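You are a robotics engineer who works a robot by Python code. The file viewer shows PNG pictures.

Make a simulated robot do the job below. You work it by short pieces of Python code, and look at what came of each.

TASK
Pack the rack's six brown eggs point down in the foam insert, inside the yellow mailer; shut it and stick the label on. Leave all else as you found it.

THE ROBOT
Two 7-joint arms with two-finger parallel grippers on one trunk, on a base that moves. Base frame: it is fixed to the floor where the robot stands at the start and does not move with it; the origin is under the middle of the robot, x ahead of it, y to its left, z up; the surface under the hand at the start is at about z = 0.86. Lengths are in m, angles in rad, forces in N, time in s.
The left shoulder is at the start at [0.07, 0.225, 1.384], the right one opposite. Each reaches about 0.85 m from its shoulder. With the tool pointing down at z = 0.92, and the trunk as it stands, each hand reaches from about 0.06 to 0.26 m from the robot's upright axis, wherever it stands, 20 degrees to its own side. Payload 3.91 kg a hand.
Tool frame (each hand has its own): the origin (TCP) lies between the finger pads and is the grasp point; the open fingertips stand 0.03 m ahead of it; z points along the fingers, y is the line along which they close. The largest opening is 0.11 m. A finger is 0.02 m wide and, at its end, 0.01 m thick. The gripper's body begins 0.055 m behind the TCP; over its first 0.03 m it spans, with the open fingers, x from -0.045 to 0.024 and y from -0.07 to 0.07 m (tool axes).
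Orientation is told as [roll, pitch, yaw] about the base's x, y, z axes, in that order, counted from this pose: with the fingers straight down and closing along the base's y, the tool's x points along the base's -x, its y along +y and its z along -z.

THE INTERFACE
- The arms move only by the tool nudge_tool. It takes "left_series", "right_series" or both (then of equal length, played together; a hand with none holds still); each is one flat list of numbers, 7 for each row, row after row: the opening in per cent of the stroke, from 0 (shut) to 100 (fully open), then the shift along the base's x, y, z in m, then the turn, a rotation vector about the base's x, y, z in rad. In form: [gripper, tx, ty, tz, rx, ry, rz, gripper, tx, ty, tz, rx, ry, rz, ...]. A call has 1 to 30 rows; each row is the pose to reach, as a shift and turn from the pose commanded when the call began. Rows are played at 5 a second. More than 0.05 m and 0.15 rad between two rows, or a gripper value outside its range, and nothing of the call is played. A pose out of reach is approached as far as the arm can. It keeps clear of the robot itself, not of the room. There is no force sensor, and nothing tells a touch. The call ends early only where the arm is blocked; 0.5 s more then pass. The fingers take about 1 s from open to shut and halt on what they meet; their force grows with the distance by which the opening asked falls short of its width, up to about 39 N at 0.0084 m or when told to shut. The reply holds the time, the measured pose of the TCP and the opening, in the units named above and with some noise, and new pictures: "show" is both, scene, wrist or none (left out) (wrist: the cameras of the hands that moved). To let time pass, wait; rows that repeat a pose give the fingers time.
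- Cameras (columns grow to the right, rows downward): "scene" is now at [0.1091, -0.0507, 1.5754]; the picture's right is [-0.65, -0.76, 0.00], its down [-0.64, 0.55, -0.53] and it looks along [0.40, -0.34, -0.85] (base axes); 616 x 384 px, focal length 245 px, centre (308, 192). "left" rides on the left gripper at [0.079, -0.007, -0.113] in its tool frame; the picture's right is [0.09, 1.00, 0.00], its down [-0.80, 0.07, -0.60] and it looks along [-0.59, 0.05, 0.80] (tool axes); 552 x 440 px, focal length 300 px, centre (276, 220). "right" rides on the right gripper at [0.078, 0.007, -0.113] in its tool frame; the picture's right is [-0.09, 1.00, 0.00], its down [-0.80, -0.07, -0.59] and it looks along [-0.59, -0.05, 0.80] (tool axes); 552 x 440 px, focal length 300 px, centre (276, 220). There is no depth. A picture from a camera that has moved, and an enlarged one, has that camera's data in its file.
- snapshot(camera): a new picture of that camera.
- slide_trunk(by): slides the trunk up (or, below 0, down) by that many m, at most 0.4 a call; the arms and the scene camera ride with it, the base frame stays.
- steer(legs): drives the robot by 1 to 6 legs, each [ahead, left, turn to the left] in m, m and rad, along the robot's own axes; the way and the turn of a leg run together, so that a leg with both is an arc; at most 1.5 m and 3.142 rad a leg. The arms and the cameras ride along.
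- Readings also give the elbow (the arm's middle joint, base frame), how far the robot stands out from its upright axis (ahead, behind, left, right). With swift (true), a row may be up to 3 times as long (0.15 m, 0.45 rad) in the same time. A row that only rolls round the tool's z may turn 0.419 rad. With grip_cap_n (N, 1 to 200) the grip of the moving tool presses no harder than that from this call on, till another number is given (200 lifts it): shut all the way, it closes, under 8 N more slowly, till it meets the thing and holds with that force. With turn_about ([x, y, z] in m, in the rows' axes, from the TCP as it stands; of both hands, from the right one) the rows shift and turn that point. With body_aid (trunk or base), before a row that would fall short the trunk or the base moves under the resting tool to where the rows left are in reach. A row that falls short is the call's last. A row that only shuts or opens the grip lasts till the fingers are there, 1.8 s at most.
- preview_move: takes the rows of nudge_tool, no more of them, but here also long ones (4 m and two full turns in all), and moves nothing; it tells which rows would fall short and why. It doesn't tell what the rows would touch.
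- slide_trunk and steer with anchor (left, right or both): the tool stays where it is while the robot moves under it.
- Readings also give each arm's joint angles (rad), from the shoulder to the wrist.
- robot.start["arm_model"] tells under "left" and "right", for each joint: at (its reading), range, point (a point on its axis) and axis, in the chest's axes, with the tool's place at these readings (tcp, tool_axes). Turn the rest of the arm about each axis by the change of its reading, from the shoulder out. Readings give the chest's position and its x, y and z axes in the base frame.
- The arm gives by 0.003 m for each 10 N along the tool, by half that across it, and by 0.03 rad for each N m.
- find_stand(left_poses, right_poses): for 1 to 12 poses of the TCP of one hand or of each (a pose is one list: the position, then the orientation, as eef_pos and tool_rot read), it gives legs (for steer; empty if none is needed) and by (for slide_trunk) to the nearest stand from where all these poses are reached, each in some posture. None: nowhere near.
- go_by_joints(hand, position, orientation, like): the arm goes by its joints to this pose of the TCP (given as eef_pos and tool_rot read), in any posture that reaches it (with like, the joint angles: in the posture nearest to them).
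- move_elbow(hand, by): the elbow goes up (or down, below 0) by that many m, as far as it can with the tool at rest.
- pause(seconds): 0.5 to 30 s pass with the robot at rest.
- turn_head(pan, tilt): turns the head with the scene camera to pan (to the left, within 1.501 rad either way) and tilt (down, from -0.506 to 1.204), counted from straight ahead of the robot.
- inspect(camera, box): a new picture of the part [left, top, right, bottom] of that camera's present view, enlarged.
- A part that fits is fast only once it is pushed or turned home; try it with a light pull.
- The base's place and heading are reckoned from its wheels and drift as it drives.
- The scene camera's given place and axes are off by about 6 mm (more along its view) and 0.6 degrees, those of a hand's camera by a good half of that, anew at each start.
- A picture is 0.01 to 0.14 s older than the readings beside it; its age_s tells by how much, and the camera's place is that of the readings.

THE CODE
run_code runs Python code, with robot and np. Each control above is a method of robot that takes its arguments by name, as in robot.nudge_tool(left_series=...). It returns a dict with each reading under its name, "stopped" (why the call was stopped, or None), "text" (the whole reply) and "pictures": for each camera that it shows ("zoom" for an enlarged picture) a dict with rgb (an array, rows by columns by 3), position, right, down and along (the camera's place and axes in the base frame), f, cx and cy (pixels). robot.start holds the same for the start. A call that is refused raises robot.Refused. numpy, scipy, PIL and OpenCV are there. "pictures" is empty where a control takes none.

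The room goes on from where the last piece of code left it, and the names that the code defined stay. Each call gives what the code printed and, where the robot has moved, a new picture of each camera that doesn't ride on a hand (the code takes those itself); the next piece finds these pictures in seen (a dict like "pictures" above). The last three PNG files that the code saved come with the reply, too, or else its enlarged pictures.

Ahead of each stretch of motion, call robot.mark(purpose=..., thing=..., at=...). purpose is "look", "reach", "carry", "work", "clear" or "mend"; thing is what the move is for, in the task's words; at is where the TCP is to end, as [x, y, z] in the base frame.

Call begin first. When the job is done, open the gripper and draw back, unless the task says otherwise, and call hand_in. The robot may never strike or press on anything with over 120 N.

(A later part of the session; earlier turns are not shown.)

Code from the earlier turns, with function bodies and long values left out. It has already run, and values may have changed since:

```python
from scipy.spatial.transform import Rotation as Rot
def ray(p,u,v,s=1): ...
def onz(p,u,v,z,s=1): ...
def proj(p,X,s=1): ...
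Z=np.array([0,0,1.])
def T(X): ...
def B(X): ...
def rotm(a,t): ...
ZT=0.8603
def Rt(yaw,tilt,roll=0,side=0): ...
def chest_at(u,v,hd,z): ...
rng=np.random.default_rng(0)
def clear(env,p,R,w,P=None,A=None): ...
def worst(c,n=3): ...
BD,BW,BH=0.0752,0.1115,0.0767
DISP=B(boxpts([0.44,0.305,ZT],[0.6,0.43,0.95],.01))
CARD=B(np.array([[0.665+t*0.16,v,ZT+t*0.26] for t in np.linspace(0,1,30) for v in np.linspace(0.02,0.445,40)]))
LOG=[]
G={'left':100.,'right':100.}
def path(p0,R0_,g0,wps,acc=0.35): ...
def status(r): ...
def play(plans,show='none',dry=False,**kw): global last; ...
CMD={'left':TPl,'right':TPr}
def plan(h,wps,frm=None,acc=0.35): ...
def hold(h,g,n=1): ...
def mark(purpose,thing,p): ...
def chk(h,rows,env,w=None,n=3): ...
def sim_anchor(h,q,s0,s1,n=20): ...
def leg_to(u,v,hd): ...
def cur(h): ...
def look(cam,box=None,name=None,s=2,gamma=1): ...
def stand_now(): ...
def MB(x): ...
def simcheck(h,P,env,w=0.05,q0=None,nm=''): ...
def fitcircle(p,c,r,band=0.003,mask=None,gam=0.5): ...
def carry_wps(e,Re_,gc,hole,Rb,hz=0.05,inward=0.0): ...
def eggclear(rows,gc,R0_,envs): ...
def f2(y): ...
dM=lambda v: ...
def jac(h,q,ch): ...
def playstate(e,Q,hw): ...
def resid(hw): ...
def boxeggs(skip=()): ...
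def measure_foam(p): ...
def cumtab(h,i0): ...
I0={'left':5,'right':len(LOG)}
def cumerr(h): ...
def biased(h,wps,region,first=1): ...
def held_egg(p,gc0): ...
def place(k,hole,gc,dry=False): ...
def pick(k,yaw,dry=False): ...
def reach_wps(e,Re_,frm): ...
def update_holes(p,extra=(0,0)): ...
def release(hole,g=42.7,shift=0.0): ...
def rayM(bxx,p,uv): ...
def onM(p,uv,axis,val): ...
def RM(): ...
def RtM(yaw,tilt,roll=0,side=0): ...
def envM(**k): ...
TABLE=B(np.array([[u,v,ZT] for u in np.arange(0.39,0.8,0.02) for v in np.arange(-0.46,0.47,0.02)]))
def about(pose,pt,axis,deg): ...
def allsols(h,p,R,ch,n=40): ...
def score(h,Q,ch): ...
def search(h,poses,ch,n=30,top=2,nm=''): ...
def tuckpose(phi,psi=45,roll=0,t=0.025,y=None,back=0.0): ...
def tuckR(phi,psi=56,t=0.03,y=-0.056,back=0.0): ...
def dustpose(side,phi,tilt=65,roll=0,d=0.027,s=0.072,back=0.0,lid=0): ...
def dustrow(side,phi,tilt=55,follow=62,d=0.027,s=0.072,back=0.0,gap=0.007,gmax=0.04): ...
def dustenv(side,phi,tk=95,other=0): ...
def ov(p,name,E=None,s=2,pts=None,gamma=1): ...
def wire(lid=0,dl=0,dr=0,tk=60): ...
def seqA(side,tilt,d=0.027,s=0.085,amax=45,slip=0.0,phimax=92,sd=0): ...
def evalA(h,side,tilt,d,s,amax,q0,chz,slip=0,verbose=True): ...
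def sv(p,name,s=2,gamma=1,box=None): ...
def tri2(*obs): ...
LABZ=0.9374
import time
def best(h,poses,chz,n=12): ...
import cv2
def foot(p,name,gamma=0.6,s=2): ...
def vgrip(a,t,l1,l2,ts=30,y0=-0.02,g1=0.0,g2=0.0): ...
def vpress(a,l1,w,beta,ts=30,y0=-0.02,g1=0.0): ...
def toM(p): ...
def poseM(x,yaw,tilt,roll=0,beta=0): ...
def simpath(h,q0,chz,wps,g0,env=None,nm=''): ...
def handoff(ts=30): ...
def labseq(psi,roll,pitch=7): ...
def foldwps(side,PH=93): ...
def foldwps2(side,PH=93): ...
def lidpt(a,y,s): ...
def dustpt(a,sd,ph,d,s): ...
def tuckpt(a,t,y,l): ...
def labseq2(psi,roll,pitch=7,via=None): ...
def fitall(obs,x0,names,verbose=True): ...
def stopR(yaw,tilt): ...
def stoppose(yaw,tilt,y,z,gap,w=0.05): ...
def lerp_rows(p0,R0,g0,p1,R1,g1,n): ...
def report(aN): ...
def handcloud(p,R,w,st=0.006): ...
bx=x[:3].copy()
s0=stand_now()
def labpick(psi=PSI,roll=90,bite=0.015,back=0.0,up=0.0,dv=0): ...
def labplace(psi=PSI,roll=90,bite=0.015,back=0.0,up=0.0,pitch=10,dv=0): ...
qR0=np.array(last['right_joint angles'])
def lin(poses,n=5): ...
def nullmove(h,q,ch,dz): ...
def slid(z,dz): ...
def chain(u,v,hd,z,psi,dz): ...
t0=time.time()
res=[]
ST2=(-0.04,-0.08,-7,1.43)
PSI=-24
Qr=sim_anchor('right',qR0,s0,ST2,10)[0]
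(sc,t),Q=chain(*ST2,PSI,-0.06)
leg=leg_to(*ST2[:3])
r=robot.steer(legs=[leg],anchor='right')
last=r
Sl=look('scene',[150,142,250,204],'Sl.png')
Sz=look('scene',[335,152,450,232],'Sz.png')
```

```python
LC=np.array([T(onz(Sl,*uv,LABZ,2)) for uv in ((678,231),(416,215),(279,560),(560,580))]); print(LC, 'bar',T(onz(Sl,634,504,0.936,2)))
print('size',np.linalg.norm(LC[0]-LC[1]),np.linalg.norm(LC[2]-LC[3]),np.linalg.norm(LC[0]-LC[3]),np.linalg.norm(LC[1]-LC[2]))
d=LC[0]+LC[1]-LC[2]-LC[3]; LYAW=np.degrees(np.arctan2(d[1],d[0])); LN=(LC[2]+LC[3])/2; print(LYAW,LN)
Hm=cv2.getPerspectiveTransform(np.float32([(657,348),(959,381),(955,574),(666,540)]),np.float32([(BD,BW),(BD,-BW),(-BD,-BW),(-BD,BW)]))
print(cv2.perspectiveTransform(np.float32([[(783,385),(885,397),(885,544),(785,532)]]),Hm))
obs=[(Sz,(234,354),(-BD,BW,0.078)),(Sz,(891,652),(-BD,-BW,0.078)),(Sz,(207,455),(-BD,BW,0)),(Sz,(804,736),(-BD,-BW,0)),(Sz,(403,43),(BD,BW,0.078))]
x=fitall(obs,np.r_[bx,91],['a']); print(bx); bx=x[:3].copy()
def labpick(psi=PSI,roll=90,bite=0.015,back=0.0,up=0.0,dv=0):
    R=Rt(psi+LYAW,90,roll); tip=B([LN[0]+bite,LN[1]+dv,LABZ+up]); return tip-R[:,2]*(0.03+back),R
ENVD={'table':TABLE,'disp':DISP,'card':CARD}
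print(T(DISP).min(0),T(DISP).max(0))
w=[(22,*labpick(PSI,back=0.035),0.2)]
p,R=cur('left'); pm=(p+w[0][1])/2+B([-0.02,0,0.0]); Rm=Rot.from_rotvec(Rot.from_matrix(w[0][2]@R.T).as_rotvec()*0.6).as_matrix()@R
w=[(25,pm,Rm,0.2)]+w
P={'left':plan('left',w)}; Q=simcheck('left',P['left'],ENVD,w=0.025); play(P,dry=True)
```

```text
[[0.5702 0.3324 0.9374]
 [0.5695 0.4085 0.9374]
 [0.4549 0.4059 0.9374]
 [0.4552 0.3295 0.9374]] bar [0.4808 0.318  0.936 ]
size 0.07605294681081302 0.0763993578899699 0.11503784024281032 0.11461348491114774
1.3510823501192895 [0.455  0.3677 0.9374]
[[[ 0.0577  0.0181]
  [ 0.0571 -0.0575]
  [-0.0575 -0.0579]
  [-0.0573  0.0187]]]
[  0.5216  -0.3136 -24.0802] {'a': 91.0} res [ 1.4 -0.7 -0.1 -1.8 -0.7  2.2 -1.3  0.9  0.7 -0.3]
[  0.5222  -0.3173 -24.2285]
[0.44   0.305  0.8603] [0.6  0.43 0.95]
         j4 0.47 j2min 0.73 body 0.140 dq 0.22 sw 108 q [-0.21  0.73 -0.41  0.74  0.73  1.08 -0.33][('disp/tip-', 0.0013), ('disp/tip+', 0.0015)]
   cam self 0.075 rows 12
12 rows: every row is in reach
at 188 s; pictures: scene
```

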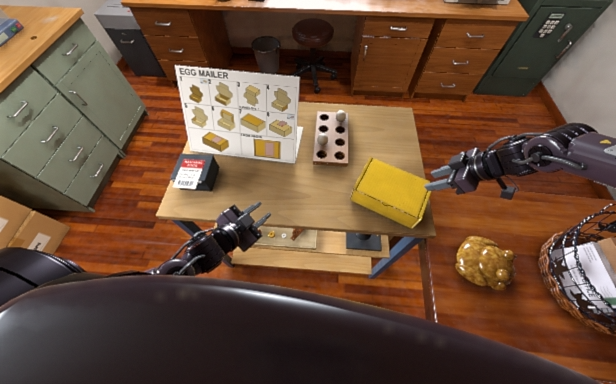

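```python
print(np.round([T(p+0.03*R[:,2]) for g,p,R in P['left'][2]],3).tolist())
mark('reach','label',labpick(PSI)[0])
r=play(P,grip_cap_n=200)
L=look('left',name='L.png'); Lz=look('left',[200,70,360,198],'Lz.png')
Sl=look('scene',[140,150,240,212],'Sl.png')
p,R=cur('left'); print(T(p+0.03*R[:,2]),T(w[-1][1]+0.03*R[:,2]),np.round(T(R.T),3))
```

```text
[[0.385, 0.091, 0.975], [0.386, 0.105, 0.973], [0.387, 0.129, 0.97], [0.388, 0.155, 0.967], [0.39, 0.183, 0.964], [0.392, 0.213, 0.96], [0.394, 0.245, 0.956], [0.402, 0.281, 0.951], [0.414, 0.318, 0.946], [0.426, 0.351, 0.942], [0.434, 0.372, 0.939], [0.438, 0.381, 0.937]]
left T [0.4101 0.3945 0.9354] w 0.0241 q [-0.197, 0.723, -0.398, 0.716, 0.709, 1.105, -0.347]
right T [ 0.4827 -0.3988  1.0526] w 0.0434 q [1.67, 0.927, -2.225, 1.471, -0.552, 0.396, 1.063]
t 190.4 stopped None chest [-0.0561, -0.06, 1.4296] [-0.0581, -0.0562, -0.43]
[0.4378 0.3828 0.9354] [0.4377 0.3811 0.9374] [[ 0.39   0.921  0.001]
 [-0.001 -0.     1.   ]
 [ 0.921 -0.39   0.001]]
at 190 s; pictures: scene, L.png, Lz.png, Sl.png
```

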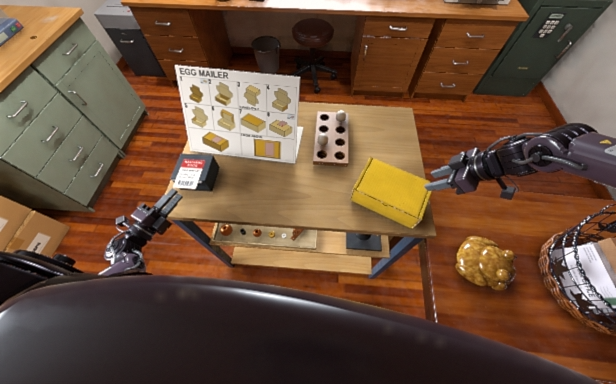

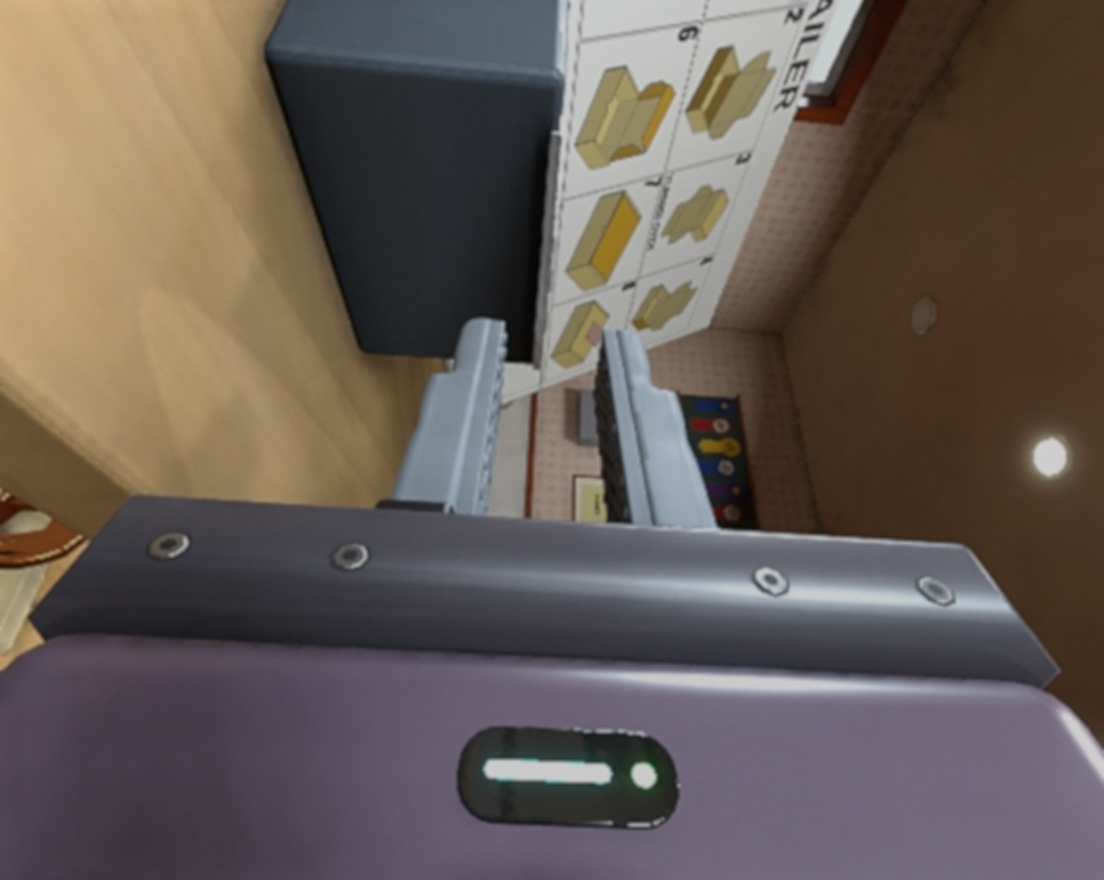

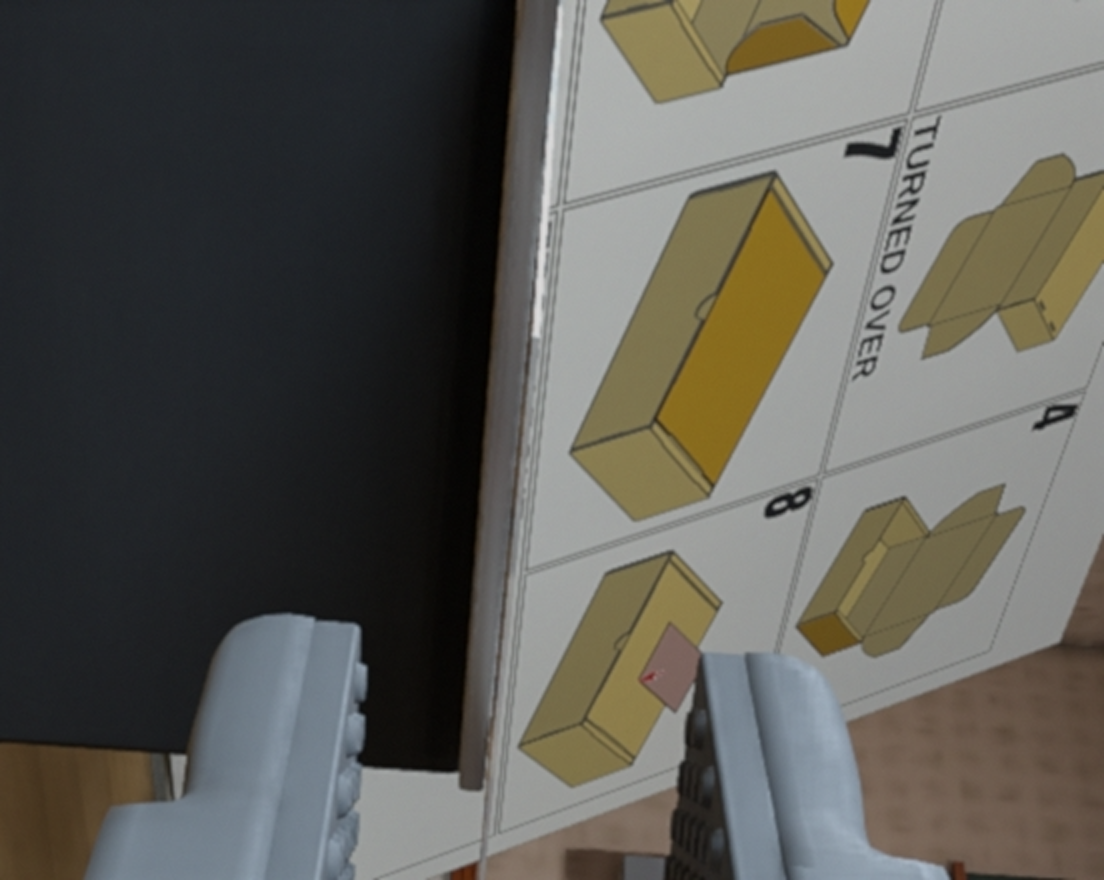

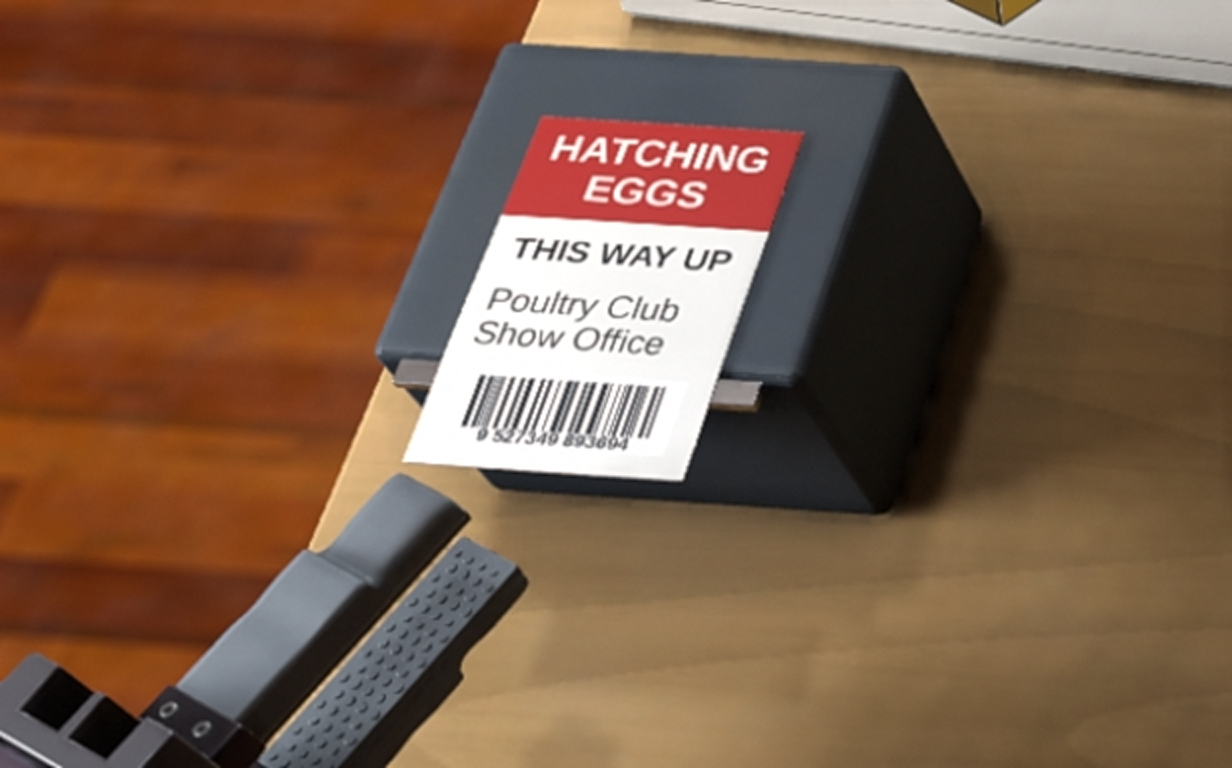

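```python
print('cam',T(np.array(Lz['position'])))
def onu(p,uv,u):
    o,d=ray(p,*uv,2); o=T(o); d=T(d); return o+d*(u-o[0])/d[0]
for uv in ((482,872),(488,780),(497,680),(515,520),(536,342)): print(uv,onu(Lz,uv,0.455))
print('bar front',[np.round(onu(Lz,uv,0.481),4) for uv in ((462,785),(482,787))], 'disp top/bottom',np.round(onu(L,(560,72),0.488),4),np.round(onu(L,(266,50),0.488),4))
Lz3=look('left',[235,150,315,214],'Lz.png')
p,R=cur('left'); w_=last['left_gripper_width']
for nm,X,uv in (('upper tip R',[-0.01,w_/2,0.03],(470,518)),('lower tip R',[-0.01,-w_/2,0.03],(521,571)),('lower tip L',[0.01,-w_/2,0.03],(464,538))):
    Xw=p+R@np.array(X); print(nm,np.round(proj(Sl,Xw,2)),uv,np.round(T(onz(Sl,*uv,Xw[2],2))-T(Xw),4))
```

```text
cam [0.3374 0.5099 0.9294]
(482, 872) [0.455  0.3414 0.9341]
(488, 780) [0.455  0.3564 0.9338]
(497, 680) [0.455  0.3706 0.9337]
(515, 520) [0.455  0.3901 0.9339]
(536, 342) [0.455  0.4079 0.9341]
bar front [array([0.481 , 0.3211, 0.9319]), array([0.481 , 0.321 , 0.9341])] disp top/bottom [0.488  0.4301 0.9324] [0.488  0.4286 0.8621]
upper tip R [477. 520.] (470, 518) [0.0004 0.0019 0.    ]
lower tip R [519. 565.] (521, 571) [-0.0017 -0.0012  0.    ]
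lower tip L [461. 535.] (464, 538) [-0.001 -0.001  0.   ]
at 190 s; pictures: Lz.png
```

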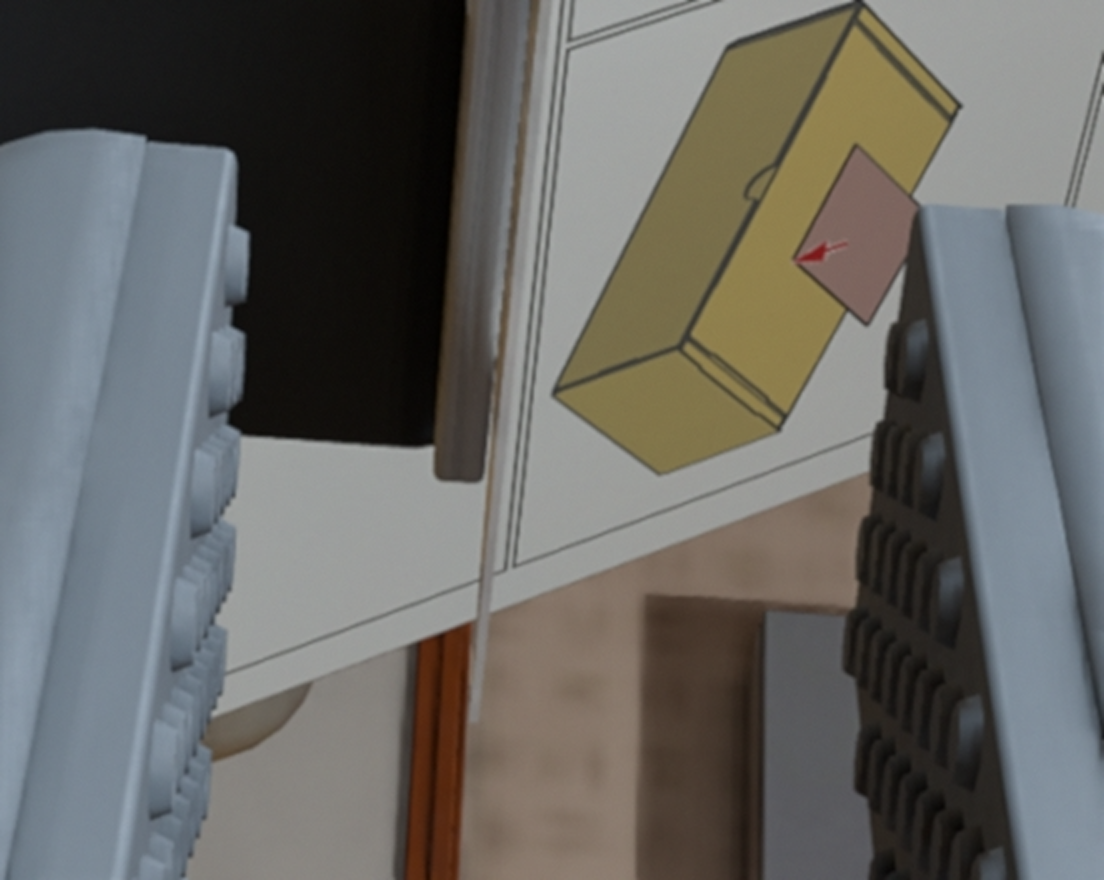

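```python
nl,e1=tri2((Sl,(403,461)),(Lz,(536,340))); nr,e2=tri2((Sl,(684,481)),(Lz3,(474,722))); print(T(nl),e1,T(nr),e2)
LABZ=0.9339
LC=np.array([T(onz(Sl,*uv,LABZ,2)) for uv in ((805,132),(542,116),(403,461),(684,481))]); print(LC)
d=LC[0]+LC[1]-LC[2]-LC[3]; LYAW=np.degrees(np.arctan2(d[1],d[0])); LN=(T(nl)+T(nr))/2; print(LYAW,LN)
p1,R1=labpick(PSI,bite=0.0155)
p,R=cur('left'); print('move',np.round(T(p1)-T(p),4))
rows=lerp_rows(p,R,22,p1,R1,12,5)
r=play({'left':(p,R,rows)})
Lz=look('left',[235,150,315,214],'Lz.png'); Sl=look('scene',[140,150,240,212],'Sl.png')
p,R=cur('left'); print(T(p+0.03*R[:,2]),T(p1+0.03*R1[:,2]))
```

```text
[0.4562 0.4076 0.9345] [0.0006, 0.0006] [0.457  0.3316 0.9343] [0.0001, 0.0001]
[[0.5728 0.3338 0.9339]
 [0.5721 0.4104 0.9339]
 [0.4569 0.4085 0.9339]
 [0.4572 0.3318 0.9339]]
0.983303376542786 [0.4566 0.3696 0.9344]
move [ 0.0344 -0.0131 -0.0015]
left T [0.4444 0.3794 0.9355] w 0.0177 q [-0.11, 0.721, -0.459, 0.7, 0.658, 1.058, -0.38]
right T [ 0.4828 -0.3989  1.0526] w 0.0434 q [1.67, 0.927, -2.225, 1.471, -0.552, 0.396, 1.065]
t 192.2 stopped None chest [-0.056, -0.0601, 1.4295] [-0.0581, -0.0562, -0.43]
[0.472  0.3677 0.9356] [0.4721 0.3696 0.9339]
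at 192 s; pictures: scene, Lz.png, Sl.png
```

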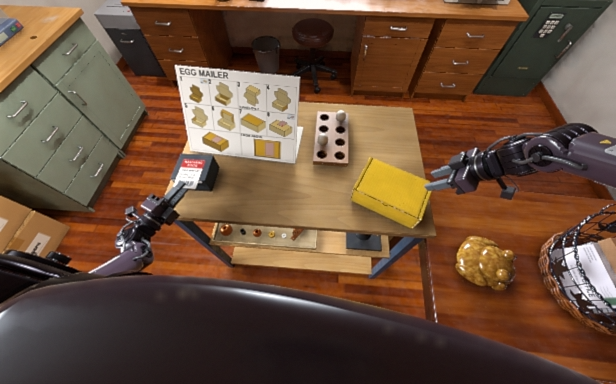

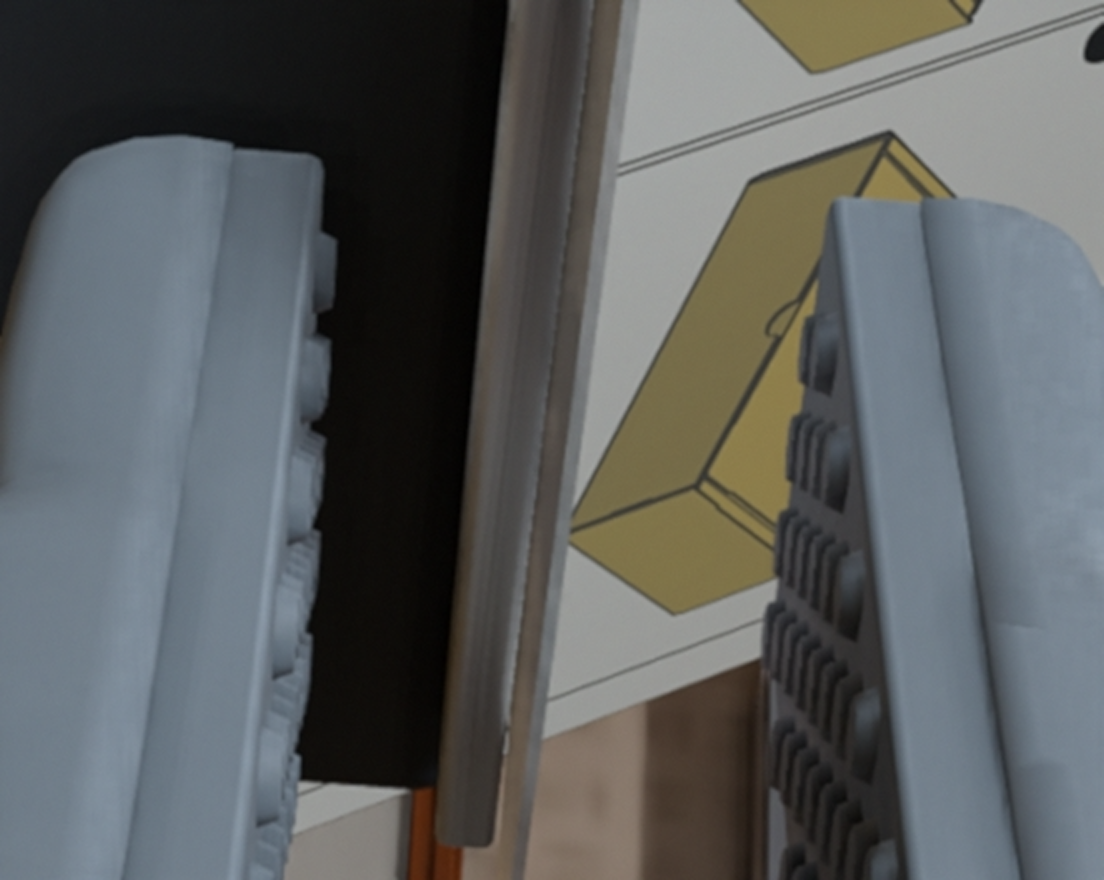

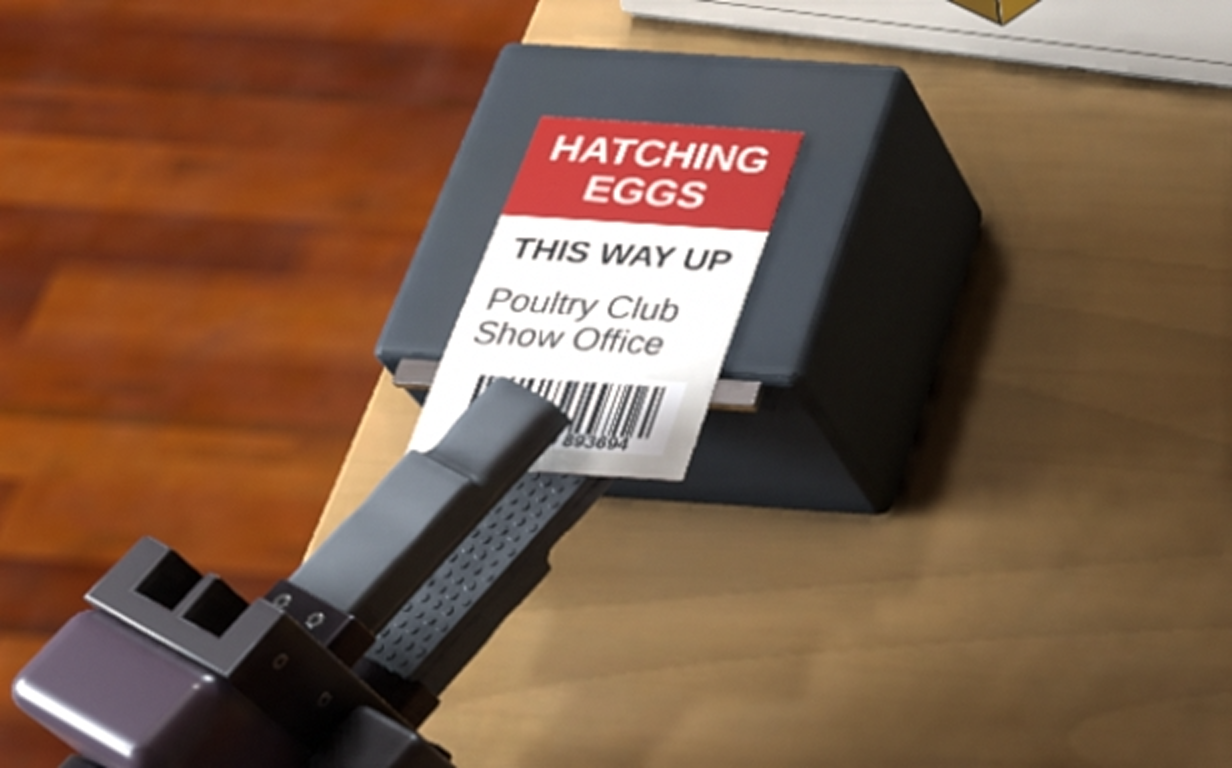

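```python
r=play({'left':hold('left',0)},grip_cap_n=25)
Sl0=look('scene',[140,150,240,212],'Sl0.png'); pg,Rg=cur('left'); print(T(pg+0.03*Rg[:,2]))
p,R=CMD['left']
w=[(0,p+B([-0.006,0,0.012]),R,0.025),(0,p+B([-0.016,-0.006,0.045]),R,0.06)]
mark('carry','label',labplace(PSI)[0])
r=play({'left':(p,R,path(p,R,0,w))})
L=look('left',name='L.png'); Sl=look('scene',[135,140,245,208],'Sl.png')
```

```text
left T [0.444  0.3796 0.9352] w 0.0003 q [-0.108, 0.721, -0.459, 0.7, 0.656, 1.058, -0.38]
right T [ 0.4826 -0.3992  1.0525] w 0.0434 q [1.67, 0.927, -2.225, 1.471, -0.552, 0.396, 1.065]
t 197.4 stopped None chest [-0.0564, -0.0604, 1.4296] [-0.0581, -0.0562, -0.43]
[0.4716 0.3679 0.9352]
left T [0.4306 0.3724 0.9806] w 0.0003 q [-0.339, 0.892, -0.442, 1.049, 0.764, 0.852, -0.319]
right T [ 0.4826 -0.3989  1.0526] w 0.0434 q [1.669, 0.925, -2.225, 1.47, -0.552, 0.398, 1.065]
t 199.0 stopped None chest [-0.0565, -0.0599, 1.4295] [-0.0581, -0.0562, -0.43]
at 199 s; pictures: scene, Sl0.png, L.png, Sl.png
```

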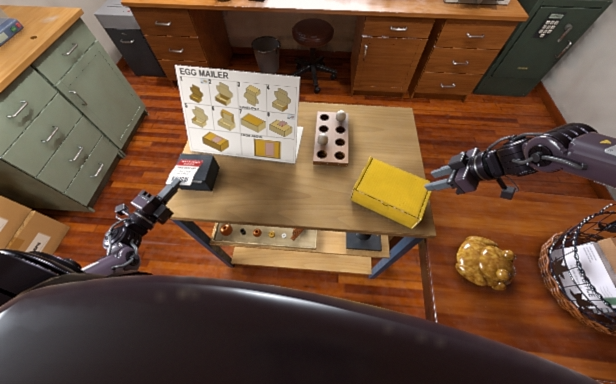

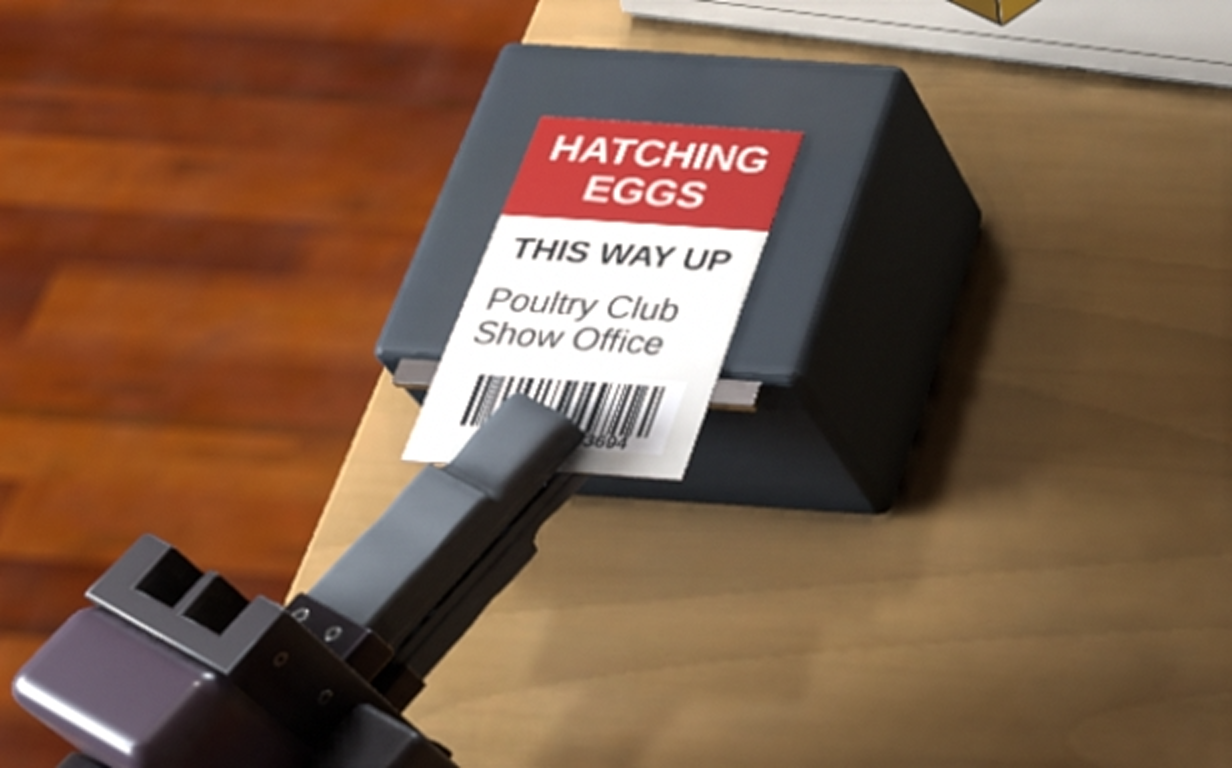

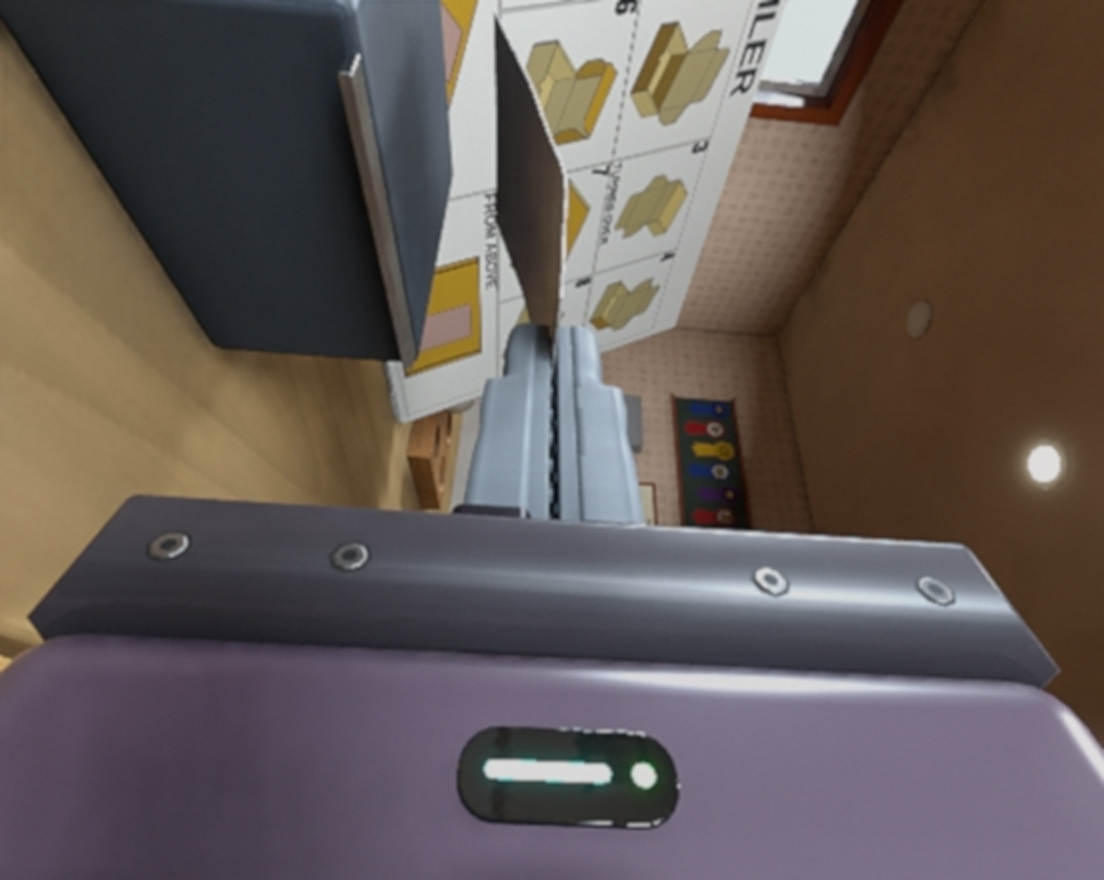

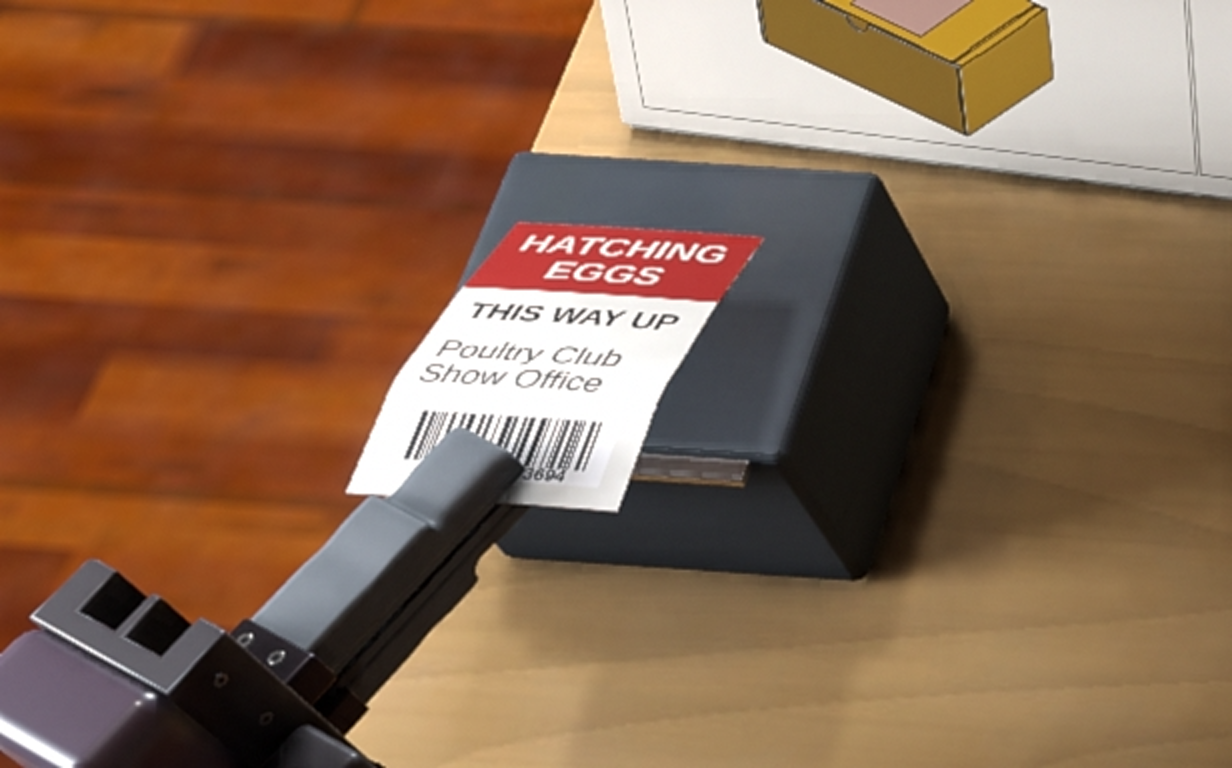

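```python
Lz=look('left',[190,0,410,176],'Lz.png',gamma=0.7)
Sl=look('scene',[158,150,214,192],'Sl.png')
```

```text
at 199 s; pictures: Lz.png, Sl.png
```

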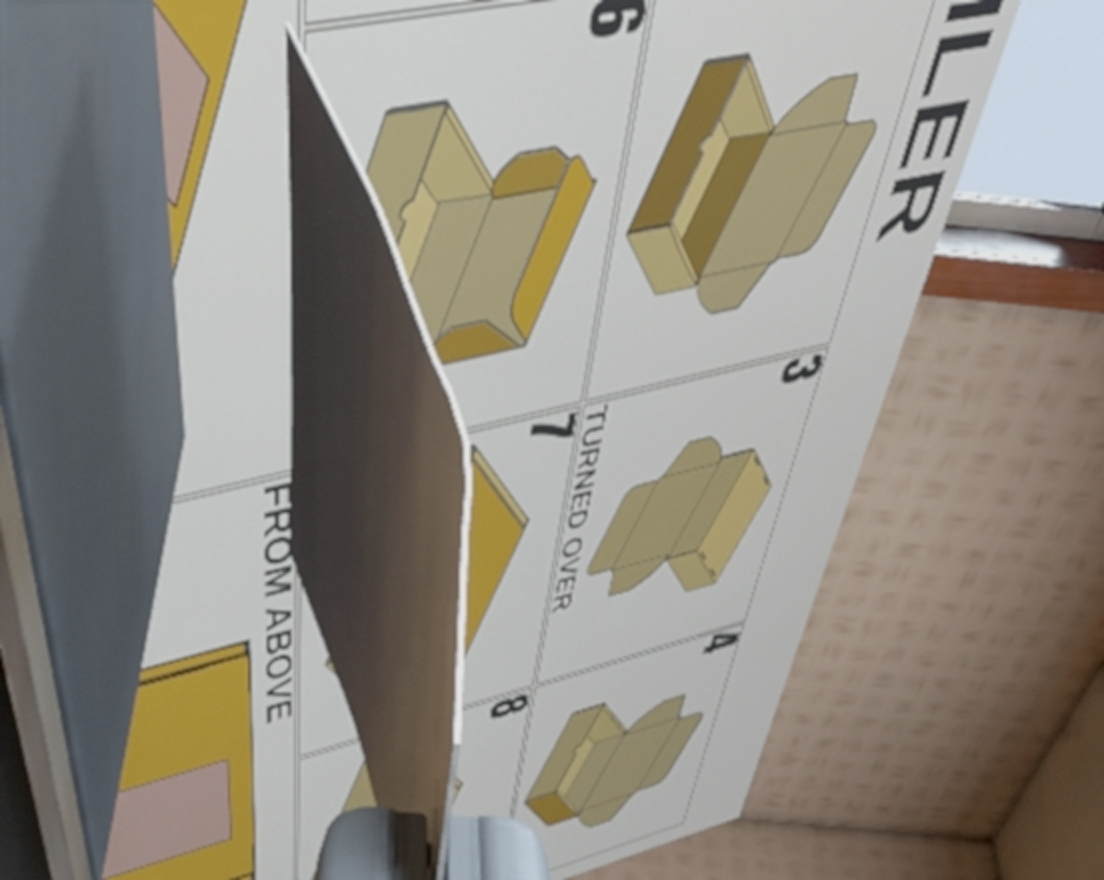

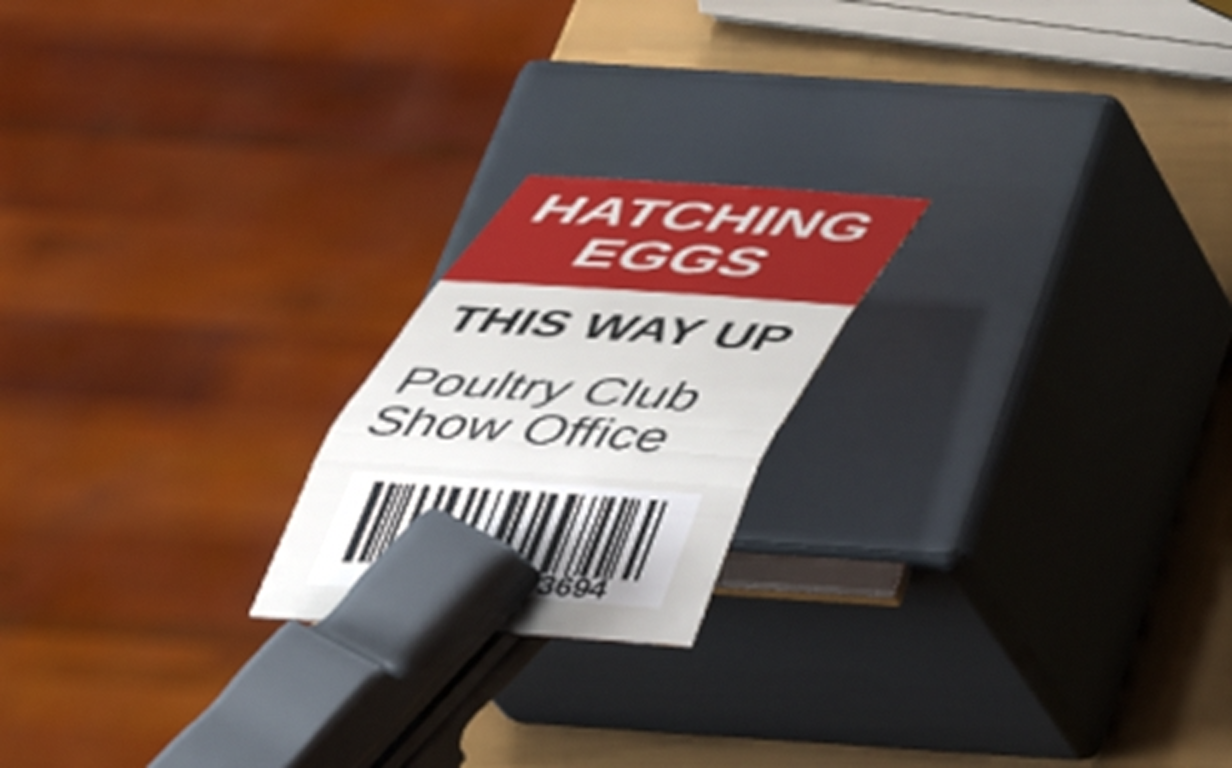

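```python
p,R=cur('left')
pts={}
for nm,a,b in (('nl',(251,613),(457,745)),('h1l',(327,437),(466,440)),('h2l',(431,290),(376,205)),('fl',(527,175),(288,26)),('fr',(932,200),(295,555))):
    X,e=tri2((Sl,a),(Lz,b)); pts[nm]=X; print(nm,T(X),e,'tool',np.round((X-p)@R,4))
print([round(np.linalg.norm(pts[a]-pts[b]),4) for a,b in (('nl','h1l'),('h1l','h2l'),('h2l','fl'),('fl','fr'))])
NR=onz(Sl,693,646,pts['nl'][2],2); print(T(NR),T(p+0.03*R[:,2]))
d=T(pts['nl']-NR); print('yaw',np.degrees(np.arctan2(-d[0],d[1])), 'hand yaw',np.degrees(np.arctan2(*T(R[:,2])[[1,0]])))
d=T(pts['fl']-pts['nl']); print('yaw side',np.degrees(np.arctan2(d[1],d[0])))
```

```text
nl [0.4422 0.4008 0.9807] [0.0005, 0.0005] tool [ 0.0308  0.0001 -0.0003]
h1l [0.4786 0.4017 0.9802] [0.0003, 0.0003] tool [ 0.0456 -0.0002  0.0329]
h2l [0.5166 0.4014 0.9703] [0.0009, 0.0009] tool [ 0.0601 -0.01    0.0681]
fl [0.5516 0.4015 0.9583] [0.001, 0.001] tool [ 0.0738 -0.0219  0.1003]
fr [0.5527 0.3257 0.9584] [0.0003, 0.0003] tool [ 0.0043 -0.0219  0.1307]
[np.float64(0.0364), np.float64(0.0393), np.float64(0.0369), np.float64(0.0758)]
[0.4425 0.3246 0.9807] [0.4582 0.3607 0.9805]
yaw 0.21592143261752017 hand yaw -22.777287354286727
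yaw side 0.35853515201432323
at 199 s; pictures: none, as the robot has not moved
```

```python
NMt=((pts['nl']+NR)/2-p)@R; LPSI=-23.1; PIT=8; LY=-0.0197
def placeL(xn,ztip,pitch=PIT,dy=0,dyaw=0):
    R=rotm(dM([0,1,0]),np.radians(pitch))@RtM(LPSI+dyaw,90,90); p=MB([xn,LY+dy,0.1])-R@NMt
    p=p+Z*(ZT+ztip-(p+0.03*R[:,2])[2]); return p,R
RYAW,RTILT=45,24
def pressR(x,z,y=LY,yaw=None,tilt=None):
    R=RtM(RYAW if yaw is None else yaw,RTILT if tilt is None else tilt); return MB([x,y,z])-R@np.array([0.009,0,0.03]),R
EB=envM(lid=91,dl=89,dr=89,tk=90); EB={k:EB[k] for k in ('walls','lid','card','rackeggs','table')}
pA,RA=placeL(-0.0496,0.134); p0,R0_=cur('left')
Rm=Rot.from_rotvec(Rot.from_matrix(RA@R0_.T).as_rotvec()*0.55).as_matrix()@R0_
wl=[(0,B([0.43,0.06,1.005]),Rm,0.22),(0,pA,RA,0.18)]
PLl=plan('left',wl); Q=simcheck('left',PLl,EB,w=0.001,nm='carry')
pC,RC=placeL(-0.055,0.0925)
P2=(pA,RA,path(pA,RA,0,[(0,*placeL(-0.0496,0.114),0.04),(0,pC,RC,0.03),(6,pC-0.035*RC[:,2]+0.003*Z,RC,0.04)])); Q2=simcheck('left',P2,EB,w=0.001,q0=Q[-1],nm='place'); chk('left',P2[2],EB,n=4)
wr=[(0,*pressR(0.04,0.15,-0.045),0.1)]
PRr=plan('right',wr); Qr=simcheck('right',PRr,EB,w=0.02,nm='hover')
P3=(*wr[0][1:3],path(*wr[0][1:3],0,[(0,*pressR(0.038,0.078),0.1),(0,*pressR(0.0,0.085),0.1),(0,*pressR(-0.038,0.07),0.1)])); simcheck('right',P3,None,q0=Qr[-1],nm='press')
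print(worst(clear({'L':handcloud(pC,RC,0.001)},*pressR(0.038,0.078),0.0),3), worst(clear({'L':handcloud(pA,RA,0.001)},*wr[0][1:3],0.0),3))
n=len(PLl[2]); PRr=(PRr[0],PRr[1],[(G['right'],PRr[0],PRr[1])]*(n-len(PRr[2]))+PRr[2])
P={'left':PLl,'right':PRr}; play(P,dry=True)
```

```text
carry    j2 0.44 j2min 0.04 body 0.046 dq 0.12 sw 24 q [ 0.28  0.04 -1.07  1.14  0.29  0.1  -1.16][('walls/rail', 0.0402), ('lid/fin-', 0.0436)]
   cam self 0.095 rows 20
place    j2 0.38 j2min -0.02 body 0.034 dq 0.04 sw 23 q [ 0.21  0.1  -1.09  1.15  0.33  0.18 -1.17][('lid/fin-', 0.0033), ('lid/tip-', 0.0056)]
   cam self 0.097 rows 11
[('walls/fin-', 0.0019, 7), ('lid/fin-', 0.0031, 6), ('lid/tip-', 0.0064, 6), ('walls/tip-', 0.0083, 8)]
hover    j3 0.35 j2min 0.76 body 0.205 dq 0.07 sw 113 q [ 1.57  0.76 -2.07  1.44 -0.66 -0.03  1.79][('lid/tip-', 0.0743), ('lid/tip+', 0.0746)]
   cam self 0.096 rows 12
press    j3 0.46 j2min 0.63 body 0.191 dq 0.10 sw 114 q [ 1.4   0.72 -2.11  1.55 -0.51 -0.25  1.84]
   cam self 0.096 rows 9
[('L/rail', 0.0434), ('L/fin+', 0.0491), ('L/tip+', 0.0573)] [('L/fin+', 0.0623), ('L/tip+', 0.0662), ('L/rail', 0.0729)]
20 rows: every row is in reach
at 199 s; pictures: scene
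```

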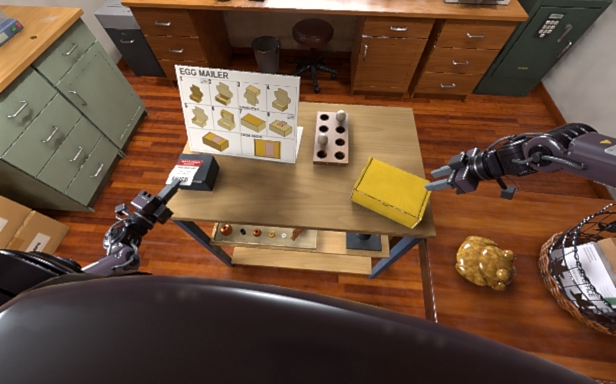

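```python
mark('carry','label',pC)
r=play(P)
L=look('left',name='L.png'); Rr=look('right',name='Rr.png',gamma=0.9)
Sz=look('scene',[335,152,450,232],'Sz.png')
p,R=cur('left'); print(toM(p+0.03*R[:,2]),toM(pA+0.03*RA[:,2]))
```

```text
left T [ 0.4599 -0.2957  0.9985] w 0.0003 q [0.283, 0.063, -1.084, 1.173, 0.305, 0.084, -1.155]
right T [ 0.5379 -0.372   1.0427] w 0.0001 q [1.546, 0.764, -2.026, 1.44, -0.689, -0.049, 1.773]
t 204.1 stopped None chest [-0.0558, -0.0608, 1.4294] [-0.0581, -0.0562, -0.43]
[-0.0363 -0.0206  0.1343] [-0.0339 -0.0218  0.134 ]
at 204 s; pictures: scene, L.png, Rr.png, Sz.png
```

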